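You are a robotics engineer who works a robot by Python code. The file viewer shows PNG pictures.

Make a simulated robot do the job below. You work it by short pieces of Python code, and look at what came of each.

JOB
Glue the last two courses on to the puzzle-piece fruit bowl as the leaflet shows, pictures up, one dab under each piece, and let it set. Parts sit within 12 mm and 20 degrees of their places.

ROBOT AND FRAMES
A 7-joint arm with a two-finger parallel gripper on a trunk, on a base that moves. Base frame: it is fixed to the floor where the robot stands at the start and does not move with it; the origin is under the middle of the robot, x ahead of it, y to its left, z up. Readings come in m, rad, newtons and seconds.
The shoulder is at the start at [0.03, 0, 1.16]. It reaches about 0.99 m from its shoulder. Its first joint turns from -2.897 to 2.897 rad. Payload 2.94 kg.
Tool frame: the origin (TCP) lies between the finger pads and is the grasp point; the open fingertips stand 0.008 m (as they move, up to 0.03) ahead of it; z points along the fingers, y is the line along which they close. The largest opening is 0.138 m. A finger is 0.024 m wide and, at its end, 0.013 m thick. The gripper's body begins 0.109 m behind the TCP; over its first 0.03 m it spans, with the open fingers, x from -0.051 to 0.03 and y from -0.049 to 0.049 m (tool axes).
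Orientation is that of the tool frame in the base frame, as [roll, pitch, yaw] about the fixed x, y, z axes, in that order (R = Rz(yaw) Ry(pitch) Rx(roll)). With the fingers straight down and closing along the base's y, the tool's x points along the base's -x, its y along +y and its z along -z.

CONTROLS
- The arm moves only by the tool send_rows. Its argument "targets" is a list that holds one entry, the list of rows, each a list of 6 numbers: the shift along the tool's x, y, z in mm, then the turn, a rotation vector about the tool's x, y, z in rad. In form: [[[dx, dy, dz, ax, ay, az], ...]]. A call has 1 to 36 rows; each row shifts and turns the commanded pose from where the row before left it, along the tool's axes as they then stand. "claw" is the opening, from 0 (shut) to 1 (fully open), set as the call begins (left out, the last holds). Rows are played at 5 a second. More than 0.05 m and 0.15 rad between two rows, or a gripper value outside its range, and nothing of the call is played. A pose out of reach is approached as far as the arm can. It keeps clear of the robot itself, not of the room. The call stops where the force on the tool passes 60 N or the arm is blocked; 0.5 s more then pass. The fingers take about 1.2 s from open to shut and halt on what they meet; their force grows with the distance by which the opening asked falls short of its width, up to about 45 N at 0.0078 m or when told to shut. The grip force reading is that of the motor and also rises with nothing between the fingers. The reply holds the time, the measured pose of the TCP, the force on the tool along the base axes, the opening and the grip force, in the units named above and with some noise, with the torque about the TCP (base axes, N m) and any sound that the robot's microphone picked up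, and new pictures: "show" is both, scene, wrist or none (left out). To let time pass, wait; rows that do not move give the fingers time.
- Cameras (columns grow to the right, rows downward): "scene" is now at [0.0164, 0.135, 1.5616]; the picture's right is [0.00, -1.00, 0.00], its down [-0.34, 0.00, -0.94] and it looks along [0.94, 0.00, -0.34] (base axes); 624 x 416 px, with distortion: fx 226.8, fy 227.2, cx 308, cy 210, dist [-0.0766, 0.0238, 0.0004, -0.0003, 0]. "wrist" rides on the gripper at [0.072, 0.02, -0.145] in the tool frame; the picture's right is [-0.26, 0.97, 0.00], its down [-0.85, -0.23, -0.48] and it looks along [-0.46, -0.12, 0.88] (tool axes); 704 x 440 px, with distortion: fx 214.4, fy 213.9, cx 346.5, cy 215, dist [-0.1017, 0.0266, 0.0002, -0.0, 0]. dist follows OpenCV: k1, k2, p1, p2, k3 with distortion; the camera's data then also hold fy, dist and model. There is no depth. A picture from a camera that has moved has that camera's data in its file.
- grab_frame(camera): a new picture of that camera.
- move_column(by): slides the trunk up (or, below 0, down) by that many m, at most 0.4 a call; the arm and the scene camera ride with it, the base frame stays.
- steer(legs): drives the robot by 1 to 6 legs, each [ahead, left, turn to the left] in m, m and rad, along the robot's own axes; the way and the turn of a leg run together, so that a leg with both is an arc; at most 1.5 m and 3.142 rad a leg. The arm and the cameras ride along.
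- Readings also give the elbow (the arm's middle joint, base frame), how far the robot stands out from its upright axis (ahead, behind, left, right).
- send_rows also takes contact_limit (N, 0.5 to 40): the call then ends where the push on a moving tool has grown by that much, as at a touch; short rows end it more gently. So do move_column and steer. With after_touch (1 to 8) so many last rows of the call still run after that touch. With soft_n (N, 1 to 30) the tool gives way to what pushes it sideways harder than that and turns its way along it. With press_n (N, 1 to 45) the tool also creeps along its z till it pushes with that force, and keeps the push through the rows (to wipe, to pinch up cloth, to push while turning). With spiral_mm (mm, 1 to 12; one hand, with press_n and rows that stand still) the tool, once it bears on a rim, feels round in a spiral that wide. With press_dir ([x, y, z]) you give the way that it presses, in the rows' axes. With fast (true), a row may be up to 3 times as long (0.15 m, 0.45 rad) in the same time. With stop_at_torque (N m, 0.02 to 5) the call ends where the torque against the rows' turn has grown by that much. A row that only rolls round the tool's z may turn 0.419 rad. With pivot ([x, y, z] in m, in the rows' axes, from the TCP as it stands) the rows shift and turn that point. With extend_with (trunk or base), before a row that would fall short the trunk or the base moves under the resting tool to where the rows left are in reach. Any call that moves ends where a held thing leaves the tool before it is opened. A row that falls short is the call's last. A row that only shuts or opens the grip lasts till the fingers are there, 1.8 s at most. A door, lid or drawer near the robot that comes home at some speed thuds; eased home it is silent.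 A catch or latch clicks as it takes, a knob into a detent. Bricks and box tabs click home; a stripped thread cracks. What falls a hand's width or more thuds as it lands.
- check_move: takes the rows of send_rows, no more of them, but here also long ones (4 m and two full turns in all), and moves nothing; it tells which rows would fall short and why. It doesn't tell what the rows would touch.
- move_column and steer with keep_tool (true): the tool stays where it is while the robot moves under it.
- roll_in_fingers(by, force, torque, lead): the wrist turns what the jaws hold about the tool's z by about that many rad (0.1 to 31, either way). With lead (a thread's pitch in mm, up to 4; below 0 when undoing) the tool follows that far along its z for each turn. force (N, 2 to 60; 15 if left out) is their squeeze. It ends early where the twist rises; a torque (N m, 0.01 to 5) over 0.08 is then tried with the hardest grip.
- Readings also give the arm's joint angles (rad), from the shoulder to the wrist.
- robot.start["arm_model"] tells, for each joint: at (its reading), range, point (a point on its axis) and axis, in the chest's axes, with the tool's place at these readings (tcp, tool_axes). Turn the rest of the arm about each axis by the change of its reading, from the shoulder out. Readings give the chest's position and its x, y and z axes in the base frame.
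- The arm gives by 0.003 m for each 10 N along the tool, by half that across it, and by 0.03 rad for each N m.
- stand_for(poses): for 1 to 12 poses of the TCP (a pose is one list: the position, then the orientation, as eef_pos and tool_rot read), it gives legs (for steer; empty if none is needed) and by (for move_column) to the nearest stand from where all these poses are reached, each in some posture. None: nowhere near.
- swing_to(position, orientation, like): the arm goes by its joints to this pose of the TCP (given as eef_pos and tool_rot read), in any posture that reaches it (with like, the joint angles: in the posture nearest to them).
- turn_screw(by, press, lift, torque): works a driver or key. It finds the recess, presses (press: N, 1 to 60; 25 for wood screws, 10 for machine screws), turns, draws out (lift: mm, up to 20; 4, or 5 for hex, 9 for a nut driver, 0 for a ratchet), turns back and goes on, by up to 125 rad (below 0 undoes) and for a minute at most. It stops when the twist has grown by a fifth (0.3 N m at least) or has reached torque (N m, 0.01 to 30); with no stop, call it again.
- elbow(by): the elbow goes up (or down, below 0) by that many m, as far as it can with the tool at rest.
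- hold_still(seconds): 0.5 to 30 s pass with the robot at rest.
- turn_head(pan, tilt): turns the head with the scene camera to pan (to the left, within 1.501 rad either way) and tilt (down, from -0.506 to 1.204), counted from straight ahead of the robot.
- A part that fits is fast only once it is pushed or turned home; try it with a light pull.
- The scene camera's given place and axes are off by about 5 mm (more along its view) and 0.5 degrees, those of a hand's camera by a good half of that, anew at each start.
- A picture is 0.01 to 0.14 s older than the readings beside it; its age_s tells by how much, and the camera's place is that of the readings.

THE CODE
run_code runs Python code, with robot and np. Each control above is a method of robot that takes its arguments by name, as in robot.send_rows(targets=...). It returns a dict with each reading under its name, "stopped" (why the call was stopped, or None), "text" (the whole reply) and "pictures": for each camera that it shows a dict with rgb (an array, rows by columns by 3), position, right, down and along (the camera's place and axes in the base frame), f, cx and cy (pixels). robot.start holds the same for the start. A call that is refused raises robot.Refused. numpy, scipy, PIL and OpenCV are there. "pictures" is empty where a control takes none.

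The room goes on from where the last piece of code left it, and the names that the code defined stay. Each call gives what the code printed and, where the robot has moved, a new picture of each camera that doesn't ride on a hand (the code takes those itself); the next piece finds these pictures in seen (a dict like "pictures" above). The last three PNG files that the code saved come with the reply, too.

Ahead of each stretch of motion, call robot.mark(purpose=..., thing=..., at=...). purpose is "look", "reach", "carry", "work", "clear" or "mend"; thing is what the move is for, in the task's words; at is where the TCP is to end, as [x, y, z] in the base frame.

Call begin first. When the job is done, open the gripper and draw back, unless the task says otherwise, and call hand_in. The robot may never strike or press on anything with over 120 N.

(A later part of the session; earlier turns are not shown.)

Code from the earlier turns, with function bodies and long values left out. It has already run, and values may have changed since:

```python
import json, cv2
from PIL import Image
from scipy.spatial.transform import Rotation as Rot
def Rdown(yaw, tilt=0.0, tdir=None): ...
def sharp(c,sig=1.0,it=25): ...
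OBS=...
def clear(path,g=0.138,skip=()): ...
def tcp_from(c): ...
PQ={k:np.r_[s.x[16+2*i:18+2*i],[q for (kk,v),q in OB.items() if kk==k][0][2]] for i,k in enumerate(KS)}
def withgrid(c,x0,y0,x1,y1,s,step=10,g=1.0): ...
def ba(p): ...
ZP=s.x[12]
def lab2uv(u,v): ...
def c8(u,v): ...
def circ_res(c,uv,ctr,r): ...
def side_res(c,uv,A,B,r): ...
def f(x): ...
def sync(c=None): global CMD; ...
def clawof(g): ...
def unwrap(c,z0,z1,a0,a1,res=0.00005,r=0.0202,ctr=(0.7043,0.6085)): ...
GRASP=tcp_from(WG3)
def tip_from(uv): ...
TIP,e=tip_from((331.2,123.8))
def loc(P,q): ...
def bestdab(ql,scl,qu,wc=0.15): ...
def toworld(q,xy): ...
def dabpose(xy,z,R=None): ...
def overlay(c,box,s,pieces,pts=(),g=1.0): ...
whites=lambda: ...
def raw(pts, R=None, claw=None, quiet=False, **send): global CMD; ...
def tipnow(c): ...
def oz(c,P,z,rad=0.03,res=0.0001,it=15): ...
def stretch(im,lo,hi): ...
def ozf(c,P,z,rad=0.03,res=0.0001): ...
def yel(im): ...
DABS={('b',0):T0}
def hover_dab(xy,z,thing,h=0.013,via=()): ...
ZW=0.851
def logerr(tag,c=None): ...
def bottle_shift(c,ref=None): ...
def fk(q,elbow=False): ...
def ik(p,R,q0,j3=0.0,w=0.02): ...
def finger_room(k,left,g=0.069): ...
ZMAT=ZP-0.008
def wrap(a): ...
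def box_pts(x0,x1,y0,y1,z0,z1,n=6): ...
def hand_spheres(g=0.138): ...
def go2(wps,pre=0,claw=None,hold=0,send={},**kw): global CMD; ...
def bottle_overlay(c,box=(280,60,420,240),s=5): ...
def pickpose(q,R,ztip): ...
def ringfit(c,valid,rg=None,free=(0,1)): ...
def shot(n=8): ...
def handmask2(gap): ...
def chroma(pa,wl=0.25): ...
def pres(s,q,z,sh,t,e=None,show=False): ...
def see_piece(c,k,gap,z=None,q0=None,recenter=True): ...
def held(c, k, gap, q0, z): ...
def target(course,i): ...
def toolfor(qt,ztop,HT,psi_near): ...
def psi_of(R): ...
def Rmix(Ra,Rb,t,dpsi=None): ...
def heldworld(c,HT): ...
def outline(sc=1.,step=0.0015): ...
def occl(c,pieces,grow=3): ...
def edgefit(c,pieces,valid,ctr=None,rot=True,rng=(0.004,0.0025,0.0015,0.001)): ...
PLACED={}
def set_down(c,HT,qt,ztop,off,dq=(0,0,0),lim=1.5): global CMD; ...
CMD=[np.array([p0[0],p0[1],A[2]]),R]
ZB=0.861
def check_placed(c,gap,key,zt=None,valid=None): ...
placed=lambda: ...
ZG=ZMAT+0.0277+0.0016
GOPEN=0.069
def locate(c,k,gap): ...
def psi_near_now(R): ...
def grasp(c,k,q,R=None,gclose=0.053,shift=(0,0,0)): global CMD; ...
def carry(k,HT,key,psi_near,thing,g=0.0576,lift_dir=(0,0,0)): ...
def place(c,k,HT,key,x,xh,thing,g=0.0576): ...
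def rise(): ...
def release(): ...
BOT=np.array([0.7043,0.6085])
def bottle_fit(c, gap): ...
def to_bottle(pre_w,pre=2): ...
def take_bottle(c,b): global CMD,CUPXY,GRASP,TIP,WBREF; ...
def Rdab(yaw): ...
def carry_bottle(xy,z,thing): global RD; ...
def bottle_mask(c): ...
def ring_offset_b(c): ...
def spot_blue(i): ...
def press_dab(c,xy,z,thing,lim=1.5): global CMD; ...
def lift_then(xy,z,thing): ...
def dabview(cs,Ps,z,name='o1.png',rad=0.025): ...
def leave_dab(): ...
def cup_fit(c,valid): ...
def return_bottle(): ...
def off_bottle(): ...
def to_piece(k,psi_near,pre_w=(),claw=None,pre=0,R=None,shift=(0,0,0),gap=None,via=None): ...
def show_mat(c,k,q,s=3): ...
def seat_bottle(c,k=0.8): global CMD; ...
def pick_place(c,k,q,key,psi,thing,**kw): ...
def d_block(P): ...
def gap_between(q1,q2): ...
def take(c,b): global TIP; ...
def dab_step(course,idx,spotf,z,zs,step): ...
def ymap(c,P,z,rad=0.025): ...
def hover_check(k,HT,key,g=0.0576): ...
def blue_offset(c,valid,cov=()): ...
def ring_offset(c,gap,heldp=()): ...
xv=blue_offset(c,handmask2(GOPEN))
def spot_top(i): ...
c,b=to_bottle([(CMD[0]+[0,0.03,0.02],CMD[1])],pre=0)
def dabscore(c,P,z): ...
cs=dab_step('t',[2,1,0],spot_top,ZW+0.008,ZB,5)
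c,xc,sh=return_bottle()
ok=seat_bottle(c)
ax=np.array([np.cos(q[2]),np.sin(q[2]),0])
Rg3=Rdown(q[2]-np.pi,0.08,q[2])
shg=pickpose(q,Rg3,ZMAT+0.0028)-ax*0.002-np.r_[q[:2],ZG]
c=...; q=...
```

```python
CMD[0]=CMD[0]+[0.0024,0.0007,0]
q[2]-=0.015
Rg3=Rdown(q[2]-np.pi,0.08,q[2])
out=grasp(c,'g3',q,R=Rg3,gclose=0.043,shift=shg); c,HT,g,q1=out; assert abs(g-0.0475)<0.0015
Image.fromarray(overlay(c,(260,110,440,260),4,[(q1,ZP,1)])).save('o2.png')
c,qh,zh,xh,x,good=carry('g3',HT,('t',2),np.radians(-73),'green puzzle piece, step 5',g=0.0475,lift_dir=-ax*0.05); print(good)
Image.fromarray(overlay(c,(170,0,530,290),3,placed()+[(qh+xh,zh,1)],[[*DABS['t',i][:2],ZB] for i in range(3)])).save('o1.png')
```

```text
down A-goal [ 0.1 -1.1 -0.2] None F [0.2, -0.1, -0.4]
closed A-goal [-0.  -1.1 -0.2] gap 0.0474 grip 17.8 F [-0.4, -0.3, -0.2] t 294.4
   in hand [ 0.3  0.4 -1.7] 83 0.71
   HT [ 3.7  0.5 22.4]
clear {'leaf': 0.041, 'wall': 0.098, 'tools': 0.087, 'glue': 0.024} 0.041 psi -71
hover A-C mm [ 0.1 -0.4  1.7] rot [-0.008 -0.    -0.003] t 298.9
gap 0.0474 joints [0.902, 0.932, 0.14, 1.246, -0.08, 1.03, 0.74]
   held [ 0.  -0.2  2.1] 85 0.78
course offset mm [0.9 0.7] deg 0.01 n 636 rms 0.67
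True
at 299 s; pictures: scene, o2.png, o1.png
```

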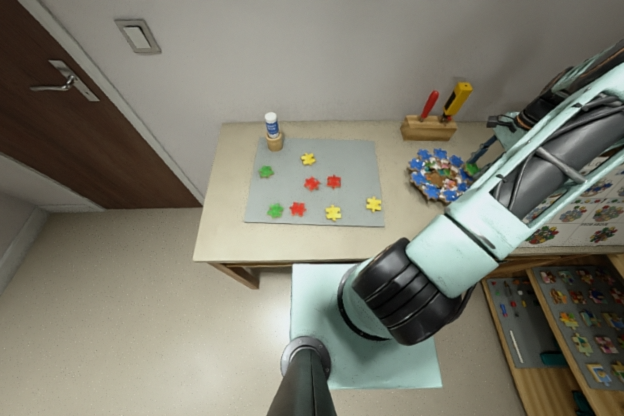

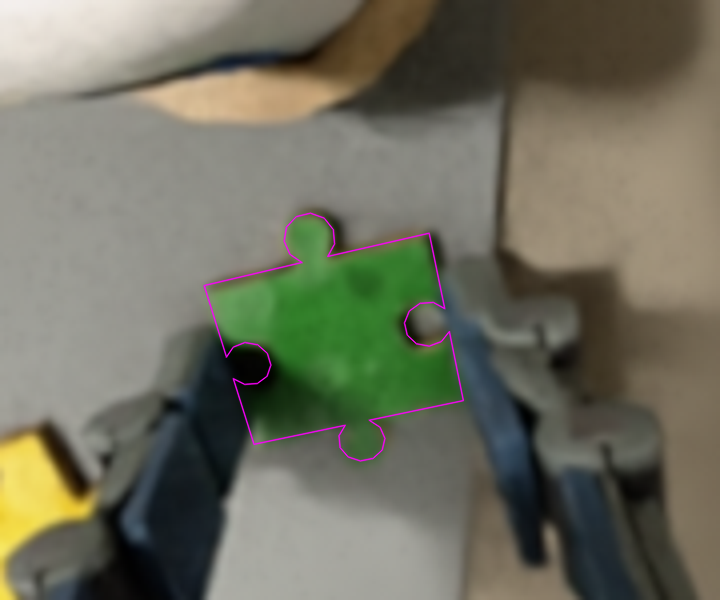

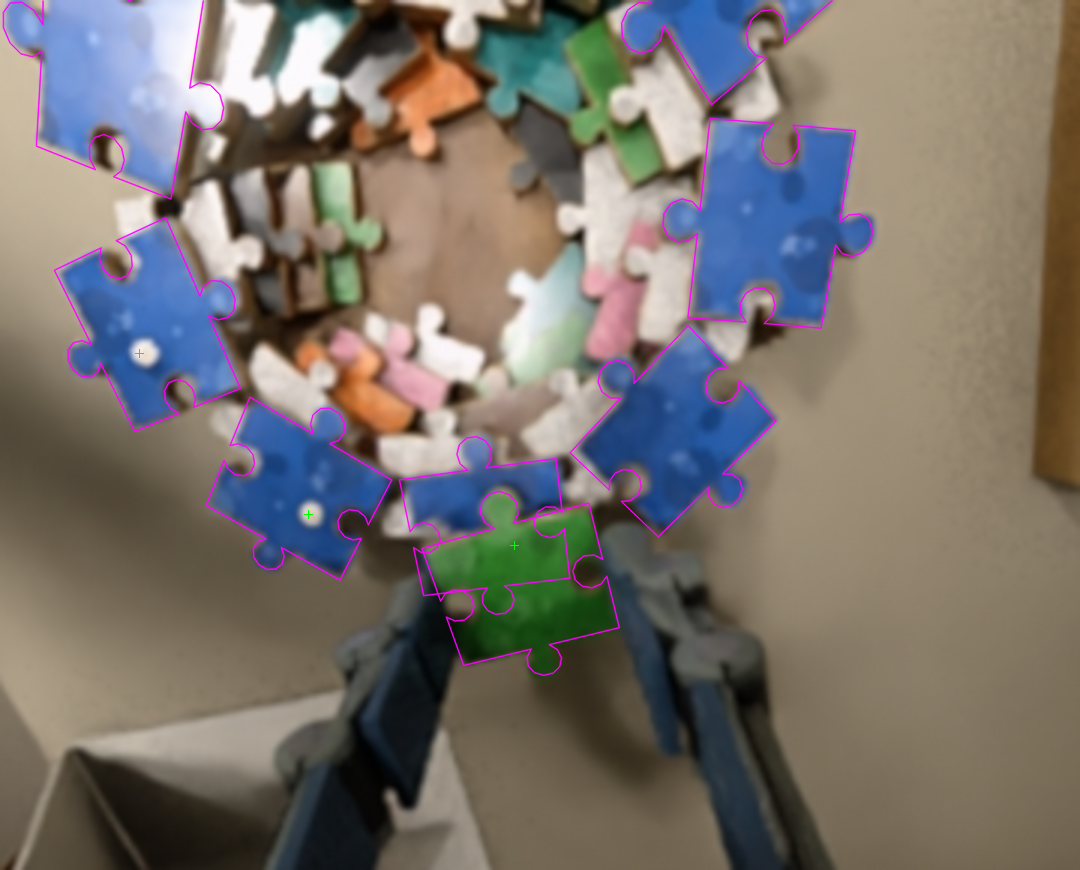

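```python
xh[2]*=0.8
c2,ok=place(c,'g3',HT,('t',2),x,xh,'green puzzle piece, step 5',g=0.0475); assert ok
c,q,good=to_piece('y2',np.radians(-85),pre_w=rise(),pre=2,claw=clawof(GOPEN)); show_mat(c,'y2',q,2)
```

```text
down stopped in row 8:  corr [0.7 1.2] -1.5 top z 0.8696 F [0.5, -0.1, 0.5] t 301.0
course offset mm [0.2 0.3] deg -0.05 n 612 rms 0.65
('t', 2) radial 0.6 tang -0.9 turn -0.8 dz 0.6
clear {'leaf': 0.039, 'wall': 0.279, 'tools': 0.133, 'glue': 0.312} room ('y1', np.float64(92.8)) psi -85
hover y2 A-C mm [-1.1  0.2  0.6] rot [-0.004 -0.001 -0.004] t 304.9
y2 seen-map [ 1.2 -0.8  0.3] cost 3.91 frac 0.99 colour fill 0.99
   edge [-0.3  0.5 -0.7] 119 0.61
True [0.312, 0.48, 0.052, 2.384, -0.098, 0.276, 1.571]
at 305 s; pictures: scene, o1.png
```

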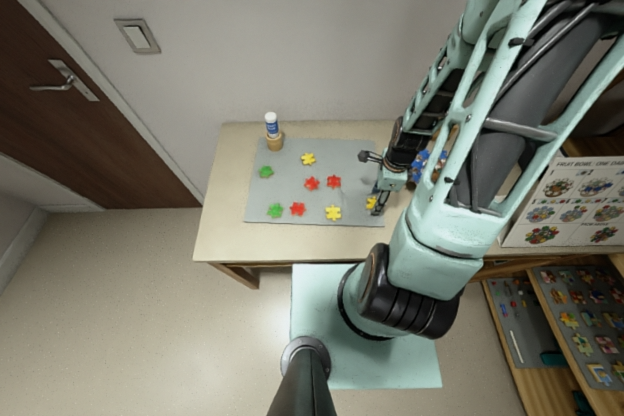

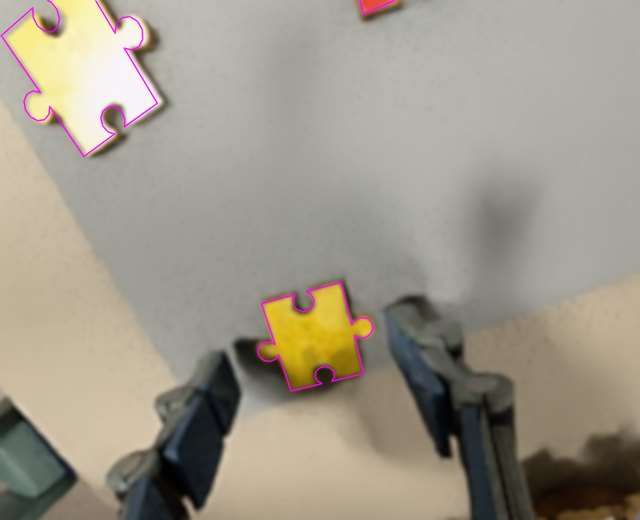

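```python
assert good
pick_place(c,'y2',q,('t',1),-23,'yellow puzzle piece, step 5')
c,q,good=to_piece('r3',np.radians(-79),pre_w=rise(),pre=2,claw=clawof(GOPEN)); show_mat(c,'r3',q,2)
```

```text
down A-goal [ 0.1 -0.8 -0.4] None F [-0.3, 0.0, -0.4]
closed A-goal [ 0.2 -0.8 -0.5] gap 0.0576 grip 17.6 F [0.2, 0.7, 0.0] t 308.0
   in hand [ 0.4  0.1 -0.2] 108 0.38
   HT [ 0.9  0.4 20.8]
clear {'leaf': 0.031, 'wall': 0.337, 'tools': 0.19, 'glue': 0.307} 0.031 psi -23
hover A-C mm [-0.1 -0.1  0. ] rot [-0.007  0.002 -0.003] t 311.2
gap 0.0576 joints [1.091, 0.764, 0.337, 1.634, -0.335, 0.798, 0.056]
   held [-0.1  0.3  0.4] 110 0.6
course offset mm [-0.6  0.2] deg -0.14 n 711 rms 0.58
('b', 8) radial -0.2 tang -2.2 mm, turn 0.5 deg, n 119 rms 0.42
('t', 2) radial 0.6 tang -1.7 mm, turn 0.0 deg, n 58 rms 0.68
down stopped in row 11: corr [-0.4  0.1] -0.3 top z 0.8692 F [-0.3, -0.4, 0.1] t 313.9
course offset mm [-1.1  0.8] deg -0.05 n 701 rms 0.62
('t', 1) radial 0.1 tang 1.3 turn 0.2 dz 0.2
clear {'leaf': 0.031, 'wall': 0.287, 'tools': 0.186, 'glue': 0.164} room ('r2', np.float64(35.9)) psi -79
hover r3 A-C mm [ 0.3 -1.  -1.3] rot [ 0.     0.002 -0.005] t 318.2
r3 seen-map [ 0.3  0.5 -0.2] cost 2.77 frac 1.00 colour fill 0.98
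   edge [-0.5  0.5 -0.3] 117 0.65
True [-0.024, 0.6, 0.093, 2.108, -0.122, 0.438, 1.861]
at 318 s; pictures: scene, hover_t1.png, o1.png
```

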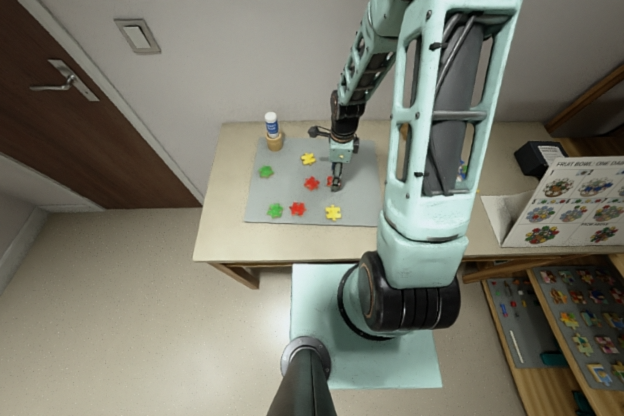

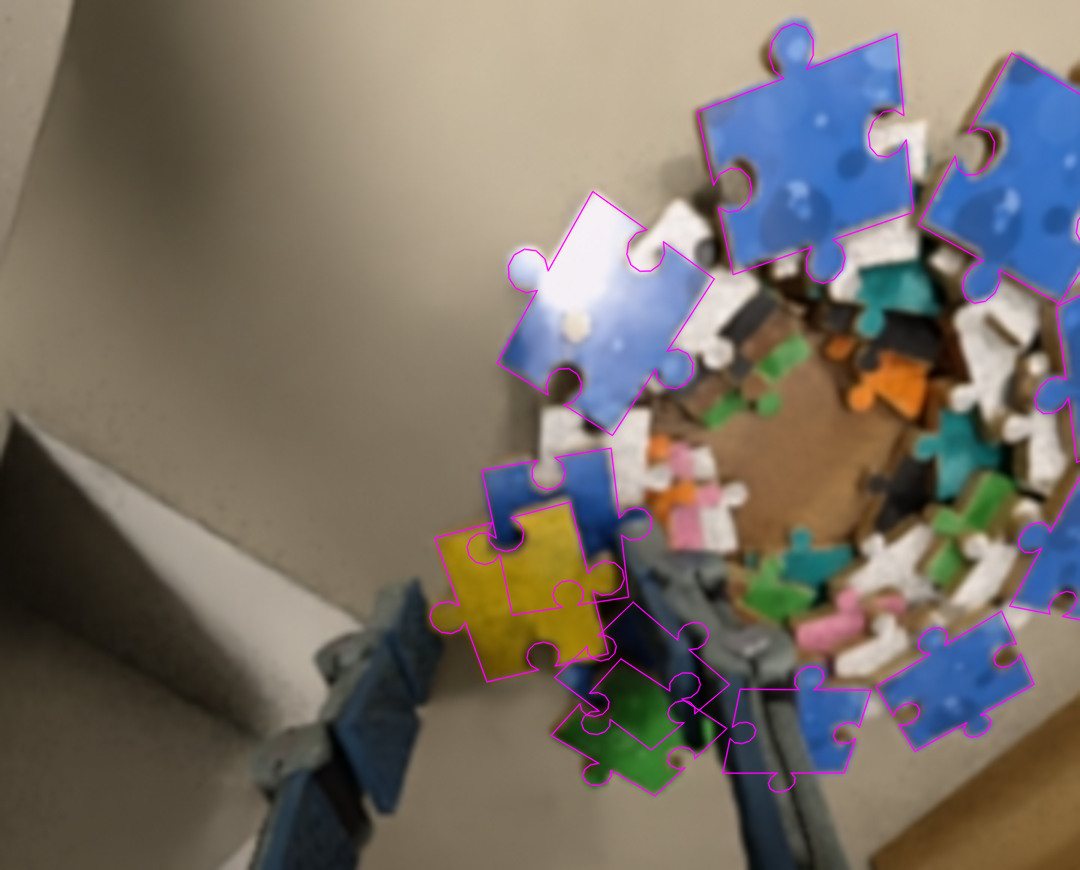

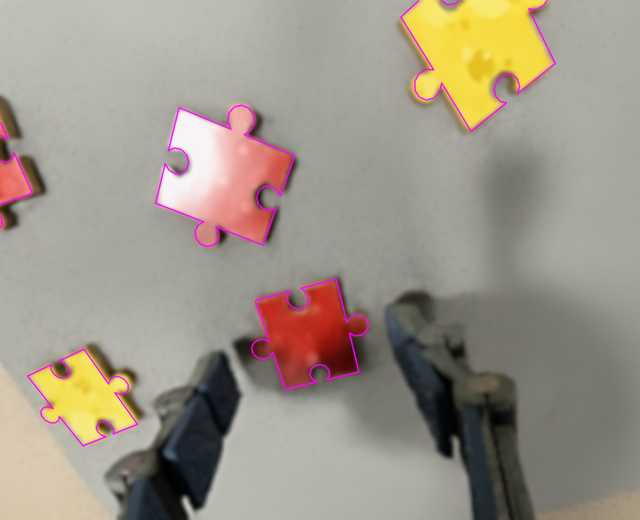

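```python
assert good
pick_place(c,'r3',q,('t',0),-63,'red puzzle piece, step 5')
c,b=to_bottle(rise())
```

```text
down A-goal [-0.  -0.3 -0.8] None F [-0.1, -0.1, 0.7]
closed A-goal [-0.  -0.3 -0.8] gap 0.0577 grip 17.0 F [-0.3, -0.6, -0.1] t 320.9
   in hand [ 0.7 -0.7  0.5] 108 0.7
   HT [-0.6  0.6 20.5]
clear {'leaf': 0.089, 'wall': 0.293, 'tools': 0.213, 'glue': 0.153} 0.088 psi -63
hover A-C mm [-1.6 -0.7 -1.3] rot [-0.005  0.003 -0.001] t 324.2
gap 0.0577 joints [0.958, 0.609, 0.159, 1.908, -0.161, 0.639, 0.668]
   held [ 0.3 -0.5 -0.3] 111 0.61
course offset mm [-1.1  0.5] deg 0.07 n 779 rms 0.66
('t', 2) radial 0.6 tang -0.9 mm, turn -0.8 deg, n 0 rms 0.00
('t', 1) radial 0.3 tang 0.4 mm, turn 0.0 deg, n 61 rms 0.58
down stopped in row 10: corr [-0.3  1.5] 0.5 top z 0.8698 F [-0.9, -0.1, 0.0] t 326.8
course offset mm [-0.3  0.9] deg 0.04 n 779 rms 0.63
('t', 0) radial -0.1 tang -0.5 turn -0.0 dz 0.8
clear {'leaf': 0.089, 'wall': 0.169, 'tools': 0.2, 'glue': 0.024}
pre-bottle A-C mm [ 1.6  0.7 -1.6] rot [-0.005 -0.003 -0.003] t 331.9
[-0.096, 0.733, 0.565, 1.454, -0.562, 0.915, 0.649]
bottle top-BOT mm [-0.9 -1. ] r 19.4 n 46
at 332 s; pictures: scene, hover_t0.png
```

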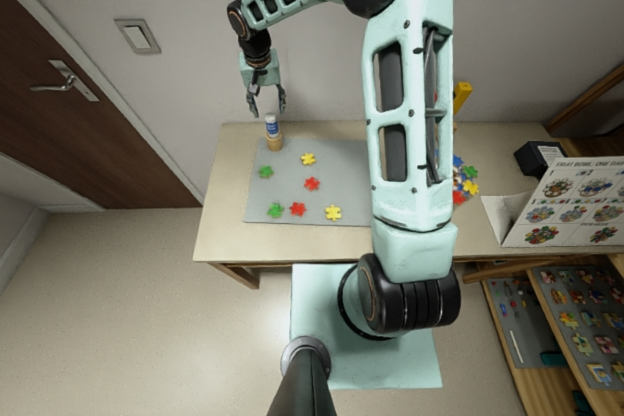

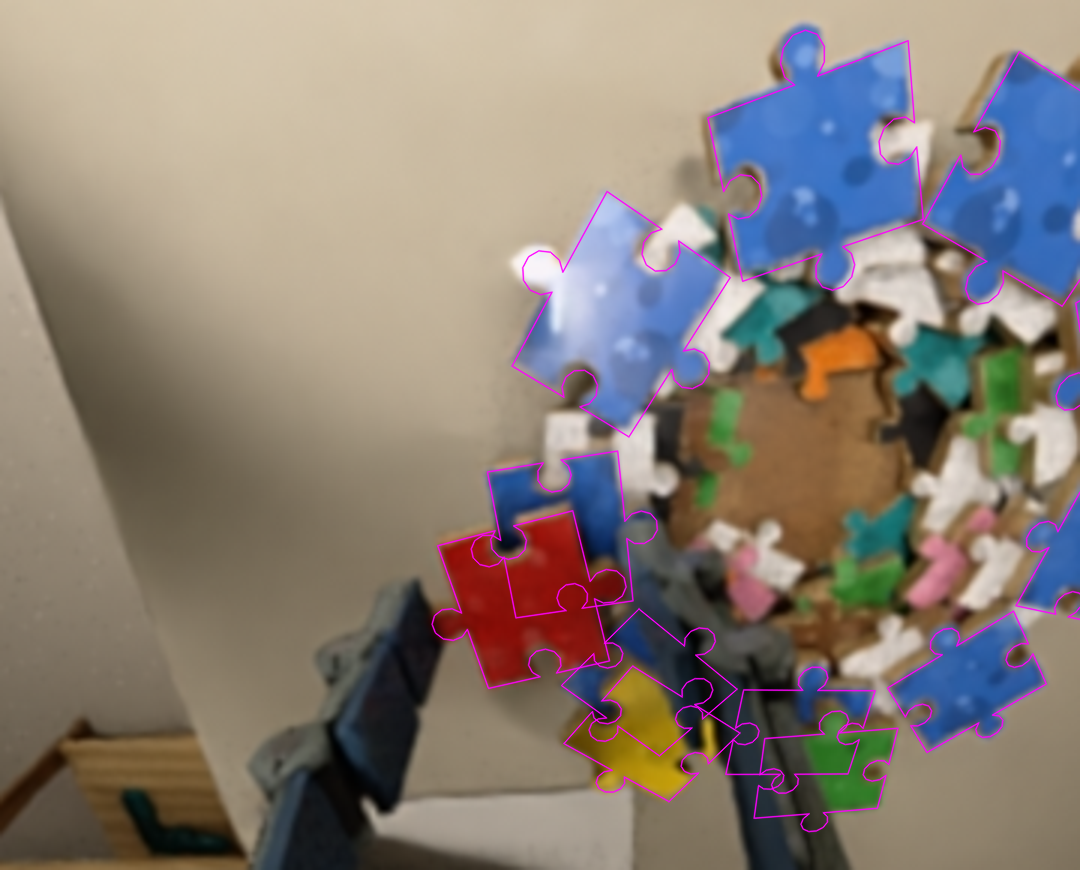

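```python
def take(c,b):
    global TIP
    assert np.linalg.norm(b-BOT)<0.004
    bb=b+[0.002,0.0]; c=take_bottle(c,bb); TIP=GRASP[1].T@(np.r_[0.5*(bb+[0.7058,0.6095]),0.8185]-GRASP[0]); TIP[1]*=0.5; return c
take(c,b)
cs=dab_step('t',[3,4,5],spot_top,ZW+0.008,ZB,6)
c=cs[-1]; Image.fromarray(overlay(c,(120,0,440,240),3,placed(),[[*DABS['t',i][:2],ZB] for i in(3,4,5)])).save('o2.png')
```

```text
A-goal [ 0.1  1.7 -1.3]
gap 0.0396 grip 6.7 F [-0.2, 0.6, 0.9] A-goal [-0.2  0.6 -1.2]
TIP [ 0.0201 -0.0001  0.1083]
clear {'leaf': 0.11, 'wall': 0.154, 'tools': 0.117}
hover A-C mm [ 1.3 -0.3  0.5] rot [-0.004 -0.004  0.001] t 339.4
gap 0.0396 shift px [-0.569   0.8184] [0.991, 0.723, 0.417, 1.48, -0.325, 0.801, -0.023]
course offset mm [0.1 0.4] deg 0.25 n 777 rms 0.72
dab stopped in row 11: F [0.3, -0.9, -0.5] tip-want mm [ 0.2  0.6 -0.7] t 342.1
hover A-C mm [ 1.9  0.8 -1.2] rot [-0.005 -0.003 -0.   ] t 343.6
   dab score (4.7, -107.5, (1.1, 0.9))
course offset mm [0.3 1.3] deg 0.23 n 877 rms 0.75
dab stopped in row 14: F [0.1, 0.2, -0.8] tip-want mm [-1.5  0.5  0.3] t 346.9
hover A-C mm [ 2.8 -0.4 -0.7] rot [-0.     0.004 -0.001] t 348.4
   dab score (6.5, -99.5, (4.1, 0.4))
course offset mm [1.2 1.6] deg 0.11 n 1101 rms 0.8
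dab stopped in row 12: F [-0.1, 0.3, 0.0] tip-want mm [-0.3  0.4 -0.1] t 351.2
lift A-C mm [ 1.2  1.  -0.5] rot [-0.     0.005 -0.002] t 352.5
   dab score (5.1, -95.7, (1.1, 0.6))
at 353 s; pictures: scene, o1.png, o2.png
```

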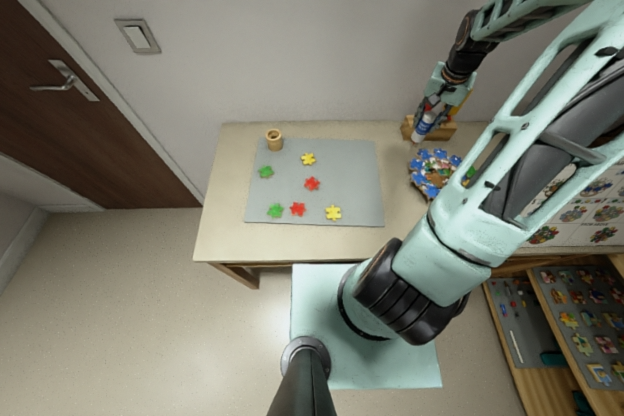

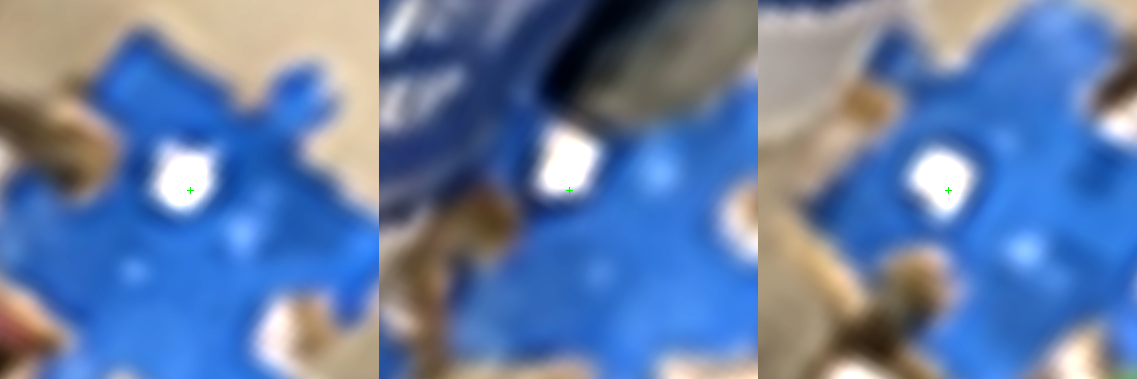

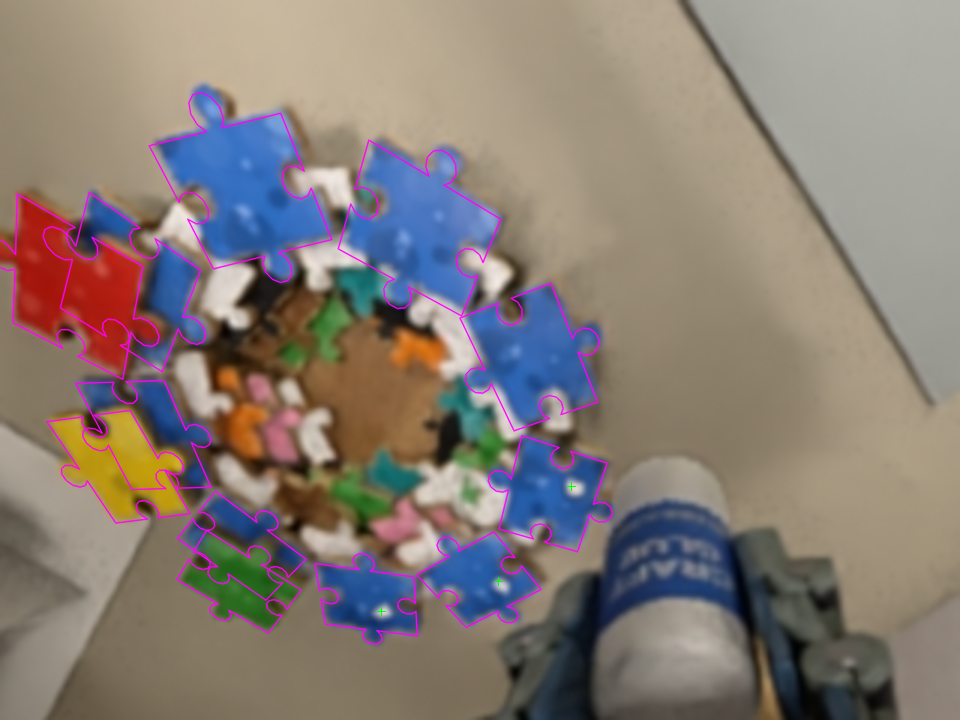

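```python
c,xc,sh=return_bottle(); assert np.abs(sh).max()<1.5
ok=seat_bottle(c,0.65); assert ok
c,q,good=to_piece('r2',np.radians(-27),pre_w=off_bottle(),pre=2,claw=clawof(GOPEN)); show_mat(c,'r2',q,2)
```

```text
over cup A-C mm [0.1 1.6 0.4] rot [ 0.005 -0.001 -0.003] t 355.8
shift px [-0.4496 -0.9964] cup-BOT [-0.   1.4] 29.4 42 tip-BOT [1.6 1.7] [-0.129, 0.763, 0.515, 1.403, -0.529, 0.908, 0.616]
seat stopped in row 12: of 20 corr [-0.1 -1. ] A-grasp [ 2.4 -0.9 15.3] F [-0.9, -0.2, -1.3] t 358.8
Traceback (most recent call last):
  File "code101", line 3, in <module>
    ok=seat_bottle(c,0.65); assert ok
                                   ^^
AssertionError
at 359 s; pictures: scene
```

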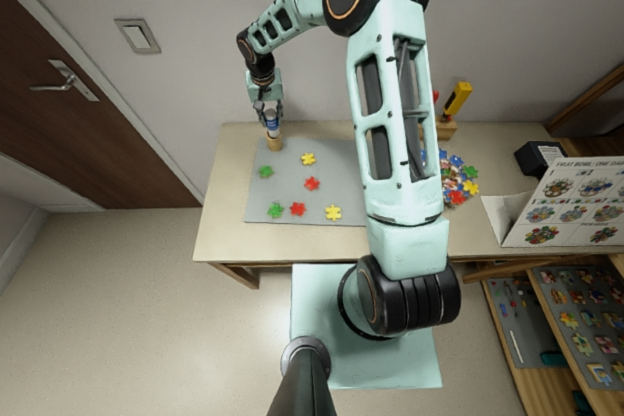

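```python
c=shot(10); print(bottle_shift(c,WBREF),(tcp_from(c)[0]-GRASP[0])*1e3,cup_fit(c,bottle_mask(c)))
a=withgrid(sharp(WBREF,0.9,15),290,110,400,270,4,step=20); b_=withgrid(sharp(c,0.9,15),290,110,400,270,4,step=20)
Image.fromarray(np.hstack([a,b_])).save('o2.png')
ok=seat_bottle(c,0.9); assert ok
c,q,good=to_piece('r2',np.radians(-27),pre_w=off_bottle(),pre=2,claw=clawof(GOPEN)); show_mat(c,'r2',q,2)
```

```text
[ 0.27   -1.0569] [ 2.3677 -0.8717 15.3486] (array([0.7044, 0.6093]), np.float64(29.4), 38)
seat stopped in row 10: of 11 corr [-2.1  0.8] A-grasp [0.5 0.2 0.1] F [-0.4, 0.5, -0.2] t 361.3
clear {'leaf': 0.541, 'wall': 0.194, 'tools': 0.38, 'glue': 0.023} room ('y3', np.float64(34.1)) psi -27
hover r2 A-C mm [ 0.3 -0.2 -0.7] rot [-0.002  0.002  0.   ] t 365.1
r2 seen-map [-0.3  1.2  0.4] cost 2.13 frac 1.00 colour fill 1.00
   edge [-0.5  0.2 -0.4] 119 0.72
True [-0.075, 0.625, 0.257, 2.089, -0.337, 0.468, 1.314]
at 365 s; pictures: scene, o2.png, o1.png
```

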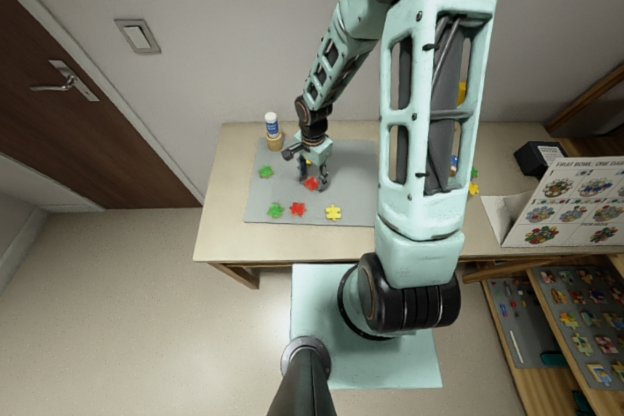

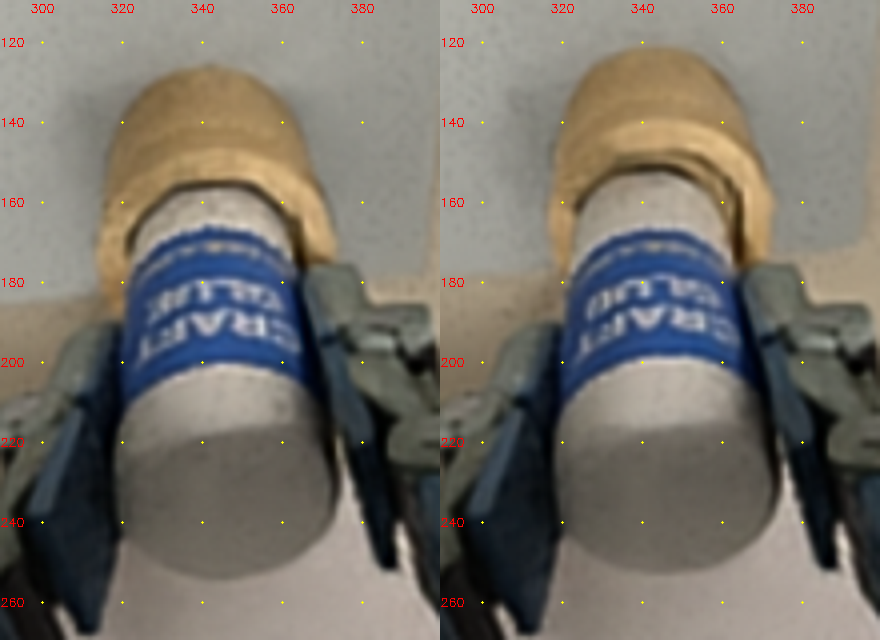

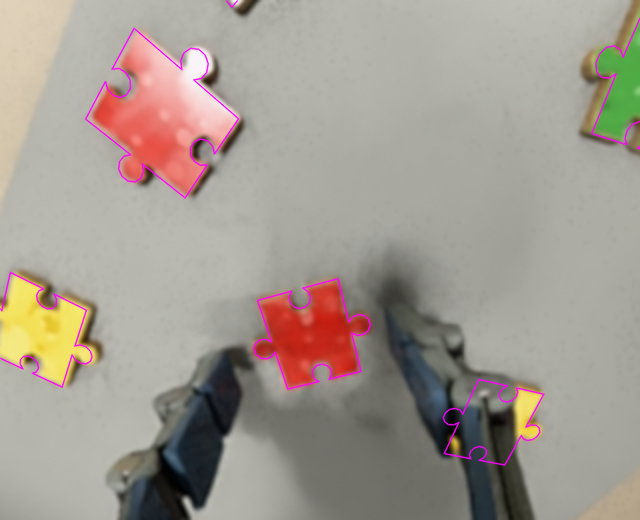

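```python
assert good
pick_place(c,'r2',q,('t',3),57,'red puzzle piece, step 6')
c,q,good=to_piece('y3',np.radians(-55),pre_w=rise(),pre=2,claw=clawof(GOPEN)); show_mat(c,'y3',q,2)
```

```text
down A-goal [0.8 0.3 2. ] None F [-0.8, -0.1, 0.6]
closed A-goal [ 0.8  1.2 -0. ] gap 0.0574 grip 17.9 F [0.3, 2.3, 0.3] t 367.8
   in hand [0.8 0.2 0.2] 109 0.65
   HT [-0.4  0.5 21.3]
clear {'leaf': 0.076, 'wall': 0.208, 'tools': 0.062, 'glue': 0.13} 0.076 psi 57
hover A-C mm [-0.2  0.5  1.1] rot [-0.005 -0.004 -0.005] t 371.9
gap 0.0574 joints [1.018, 1.042, 0.614, 1.199, -0.606, 1.072, -1.086]
   held [-0.3 -0.3 -0.9] 102 0.67
course offset mm [-1.2  0.5] deg 0.13 n 838 rms 0.65
('t', 1) radial 0.4 tang -0.3 mm, turn 0.1 deg, n 92 rms 0.31
('t', 0) radial 0.9 tang -1.7 mm, turn 0.8 deg, n 76 rms 0.36
down stopped in row 12: corr [-0.9  0.6] 1.3 top z 0.8690 F [0.3, -0.6, -1.0] t 374.7
course offset mm [-0.1 -0.3] deg 0.18 n 822 rms 0.64
('t', 3) radial 0.7 tang -0.1 turn 0.4 dz -0.0
clear {'leaf': 0.076, 'wall': 0.183, 'tools': 0.062, 'glue': 0.061} room ('g2', np.float64(127.1)) psi -55
hover y3 A-C mm [ 0.4  2.  -3.5] rot [-0.005  0.002  0.   ] t 380.0
y3 seen-map [ 0.2  1.5 -0.2] cost 1.97 frac 1.00 colour fill 1.00
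   edge [-0.5  0.   0.3] 119 0.6
True [-0.152, 0.808, 0.154, 1.676, -0.185, 0.675, 1.621]
at 380 s; pictures: scene, hover_t3.png, o1.png
```

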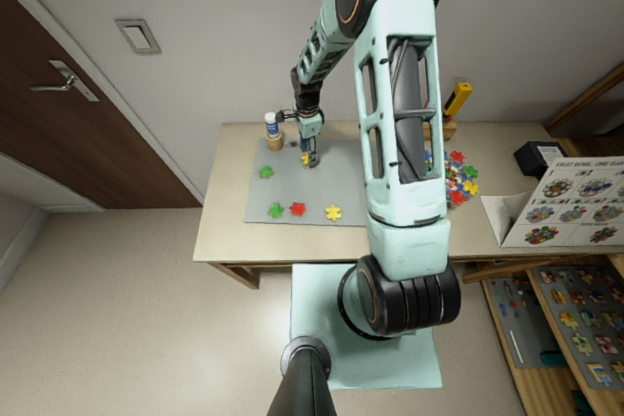

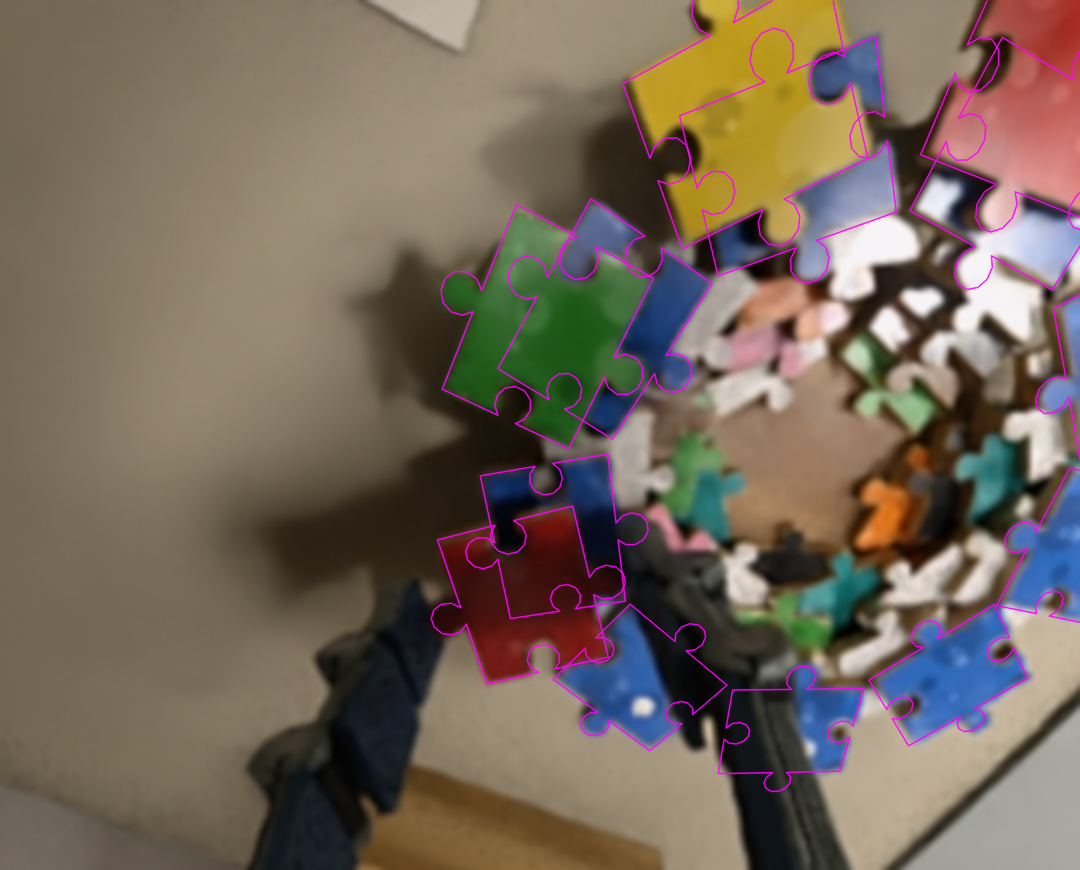

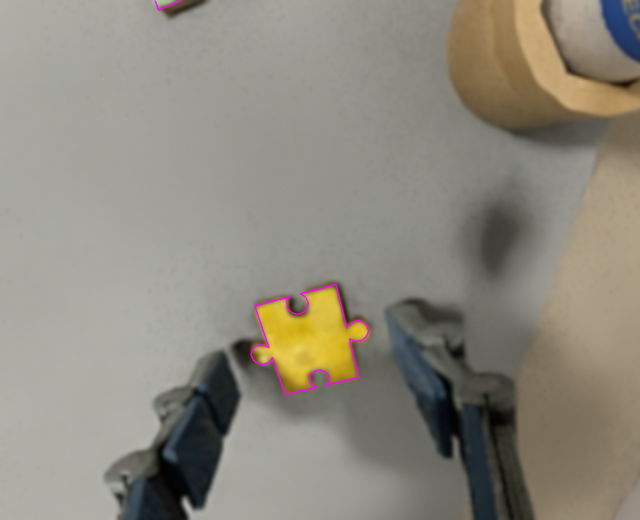

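```python
assert good
pick_place(c,'y3',q,('t',4),-83,'yellow puzzle piece, step 6')
c,q,good=to_piece('g2',np.radians(-53),pre_w=rise(),pre=2,claw=clawof(GOPEN)); show_mat(c,'g2',q,2)
```

```text
down A-goal [ 0.6 -2.2  1.1] None F [0.1, 0.3, -0.8]
closed A-goal [ 1.1 -2.2  1. ] gap 0.0576 grip 17.2 F [0.7, -0.1, 0.7] t 382.8
   in hand [ 1.2 -1.   0.1] 110 0.41
   HT [ 1.   0.5 22.2]
clear {'leaf': 0.166, 'wall': 0.186, 'tools': 0.046, 'glue': 0.049} 0.166 psi -83
hover A-C mm [ 2.8 -1.  -0.9] rot [-0.004 -0.002  0.002] t 386.4
gap 0.0576 joints [0.611, 0.934, 0.054, 1.236, -0.061, 0.972, 1.162]
   held [-0.2  0.1 -0.1] 107 0.53
course offset mm [0.8 0.7] deg 0.03 n 819 rms 0.65
('t', 0) radial -0.7 tang -1.1 mm, turn 0.1 deg, n 119 rms 0.73
('t', 3) radial 0.5 tang 1.8 mm, turn 0.1 deg, n 111 rms 0.75
down stopped in row 10: corr [-0.7  1.4] 0.0 top z 0.8678 F [0.0, -0.4, 0.4] t 389.0
course offset mm [0.6 2. ] deg 0.13 n 833 rms 0.71
('t', 4) radial 0.0 tang -0.8 turn 0.3 dz -1.2
clear {'leaf': 0.167, 'wall': 0.183, 'tools': 0.037, 'glue': 0.03} room ('g1', np.float64(70.9)) psi -53
hover g2 A-C mm [ 3.8 -2.   1. ] rot [-0.003  0.002 -0.006] t 394.1
g2 seen-map [-0.1 -0.3  0.2] cost 1.84 frac 1.00 colour fill 0.91
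   edge [-1.3  1.  -1.7] 116 0.8
True [-0.442, 0.824, 0.169, 1.627, -0.19, 0.71, 1.899]
at 394 s; pictures: scene, hover_t4.png, o1.png
```

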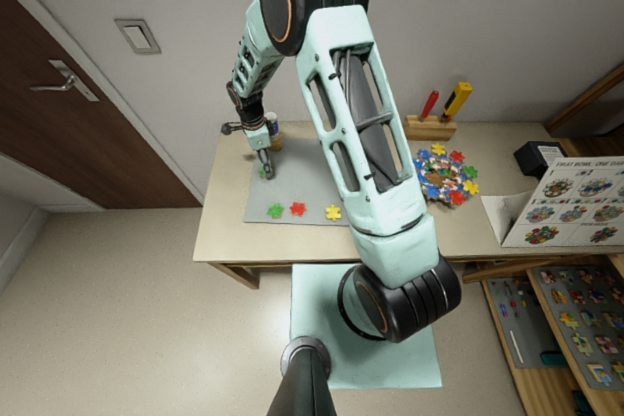

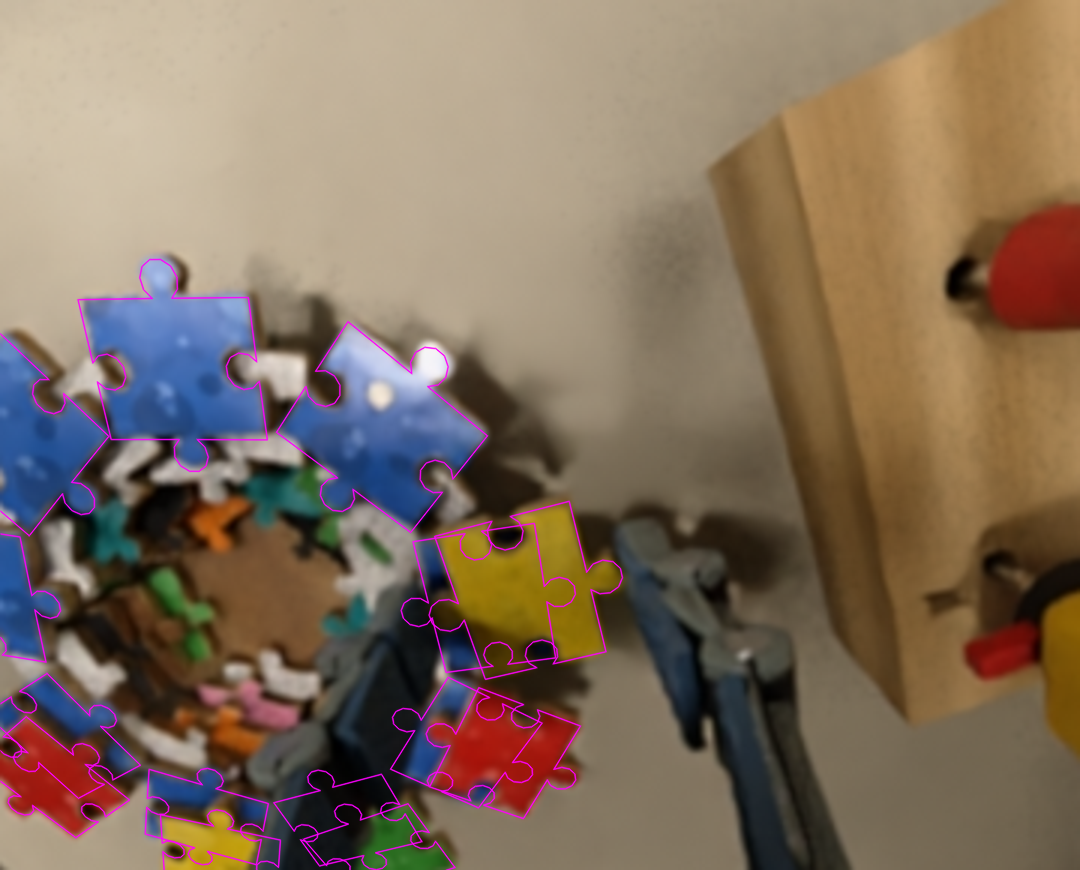

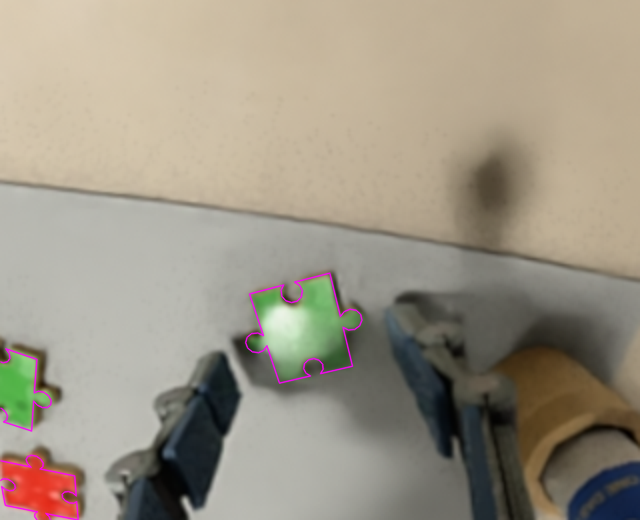

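```python
assert good
CMD[0]=CMD[0]+[0.0015,-0.0007,0]
c,HT,g,q1=grasp(c,'g2',q); assert abs(g-0.0576)<0.0015
c,qh,zh,xh,x,good=carry('g2',HT,('t',5),np.radians(-43),'green puzzle piece, step 6',lift_dir=(-0.005,-0.06,0)); print(good)
Image.fromarray(overlay(c,(170,0,530,290),3,placed()+[(qh+xh,zh,1)])).save('o1.png'); assert good
c2,ok=place(c,'g2',HT,('t',5),x,xh,'green puzzle piece, step 6'); assert ok
c,b=to_bottle(rise())
```

```text
down A-goal [-1.6  0.1 -0.2] None F [-0.2, 0.1, 0.5]
closed A-goal [-1.5  0.2 -0.2] gap 0.0577 grip 16.9 F [0.0, 0.7, -0.1] t 396.8
   in hand [-0.   0.4 -0.4] 101 0.73
   HT [-0.6  0.2 21.1]
clear {'leaf': 0.214, 'wall': 0.19, 'tools': 0.06, 'glue': 0.037} 0.214 psi -42
hover A-C mm [-0.7 -1.4  0.5] rot [-0.006 -0.002  0.   ] t 400.8
gap 0.0577 joints [0.634, 0.813, 0.206, 1.497, -0.208, 0.846, 0.648]
   held [ 0.3 -0.1  0.3] 109 0.77
course offset mm [-0.5  1.6] deg 0.08 n 862 rms 0.72
True
down stopped in row 12: corr [-0.4  2.7] -0.3 top z 0.8683 F [-0.3, 0.2, 0.3] t 403.6
course offset mm [0.4 1.3] deg 0.14 n 894 rms 0.75
('t', 5) radial -0.3 tang 0.5 turn 0.7 dz -0.7
clear {'leaf': 0.216, 'wall': 0.169, 'tools': 0.053, 'glue': 0.024}
pre-bottle A-C mm [ 0.5 -0.1 -2. ] rot [-0.001 -0.001 -0.004] t 408.1
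[-0.129, 0.714, 0.506, 1.461, -0.504, 0.895, 0.616]
bottle top-BOT mm [ 0.1 -1.1] r 19.5 n 45
at 408 s; pictures: scene, o1.png
```

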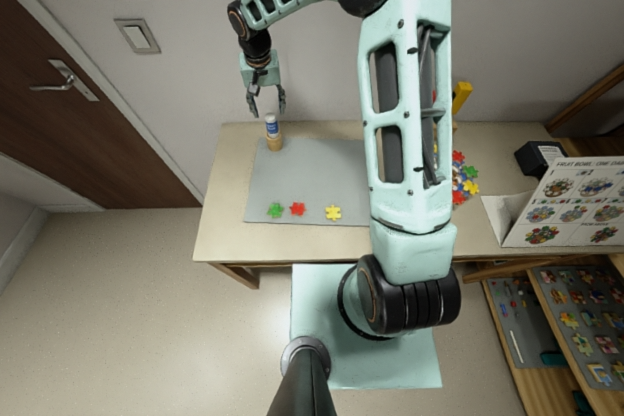

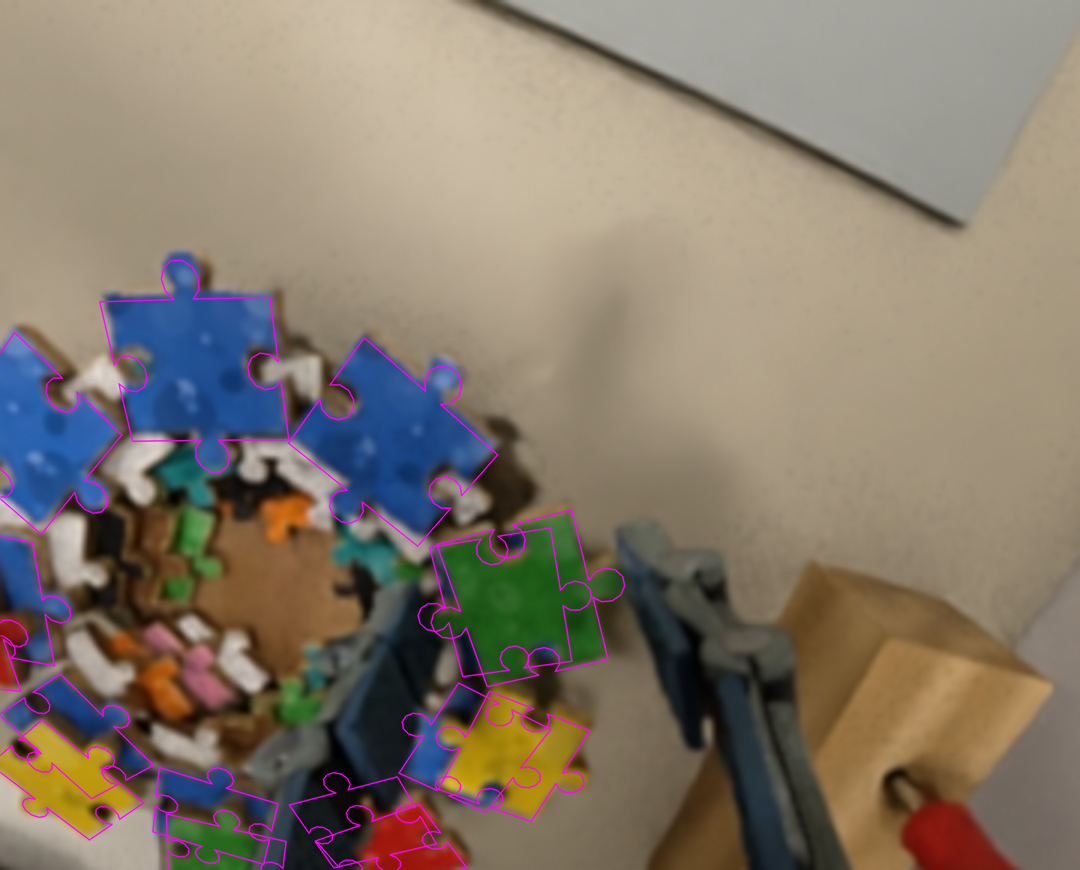

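```python
take(c,b)
cs=dab_step('t',[8,7,6],spot_top,ZW+0.008,ZB,7)
c=cs[-1]; Image.fromarray(overlay(c,(120,0,440,240),3,placed(),[[*DABS['t',i][:2],ZB] for i in(6,7,8)])).save('o2.png')
```

```text
A-goal [ 0.2 -0.5 -1.2]
gap 0.0396 grip 6.0 F [-0.4, 2.1, 0.2] A-goal [-0.4 -0.9 -1.1]
TIP [0.0192 0.0004 0.1085]
clear {'leaf': 0.164, 'wall': 0.153, 'tools': 0.249}
hover A-C mm [1.5 2.3 2.2] rot [-0.004  0.003 -0.002] t 416.2
gap 0.0396 shift px [-9.578   2.1165] [0.981, 0.274, 0.281, 2.183, -0.054, 0.501, -0.201]
course offset mm [-0.6  1.3] deg 0.1 n 430 rms 0.77
dab stopped in row 11: F [-0.4, 0.1, 0.6] tip-want mm [-0.8 -0.4 -0.9] t 418.9
hover A-C mm [ 0.2  0.8 -1.5] rot [-0.005  0.004 -0.003] t 420.5
   dab score (1.5, -86.7, (1.4, 1.6))
course offset mm [-0.5  1.4] deg -0.42 n 483 rms 0.86
dab stopped in row 13: F [-0.6, -0.6, -1.2] tip-want mm [-0.4 -0.7 -0.6] t 423.5
hover A-C mm [-0.9 -0.5 -0.8] rot [-0.001 -0.001 -0.003] t 425.2
   dab score (8.3, -94.5, (0.4, 2.6))
course offset mm [-0.4  1.3] deg -0.19 n 786 rms 0.77
dab stopped in row 12: F [1.1, -0.6, -0.9] tip-want mm [ 0.2  0.2 -0.9] t 428.1
lift A-C mm [ 0.4  1.4 -0.8] rot [-0.002 -0.002 -0.001] t 429.5
   dab score (5.2, -93.7, (1.1, 2.4))
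at 430 s; pictures: scene, o1.png, o2.png
```

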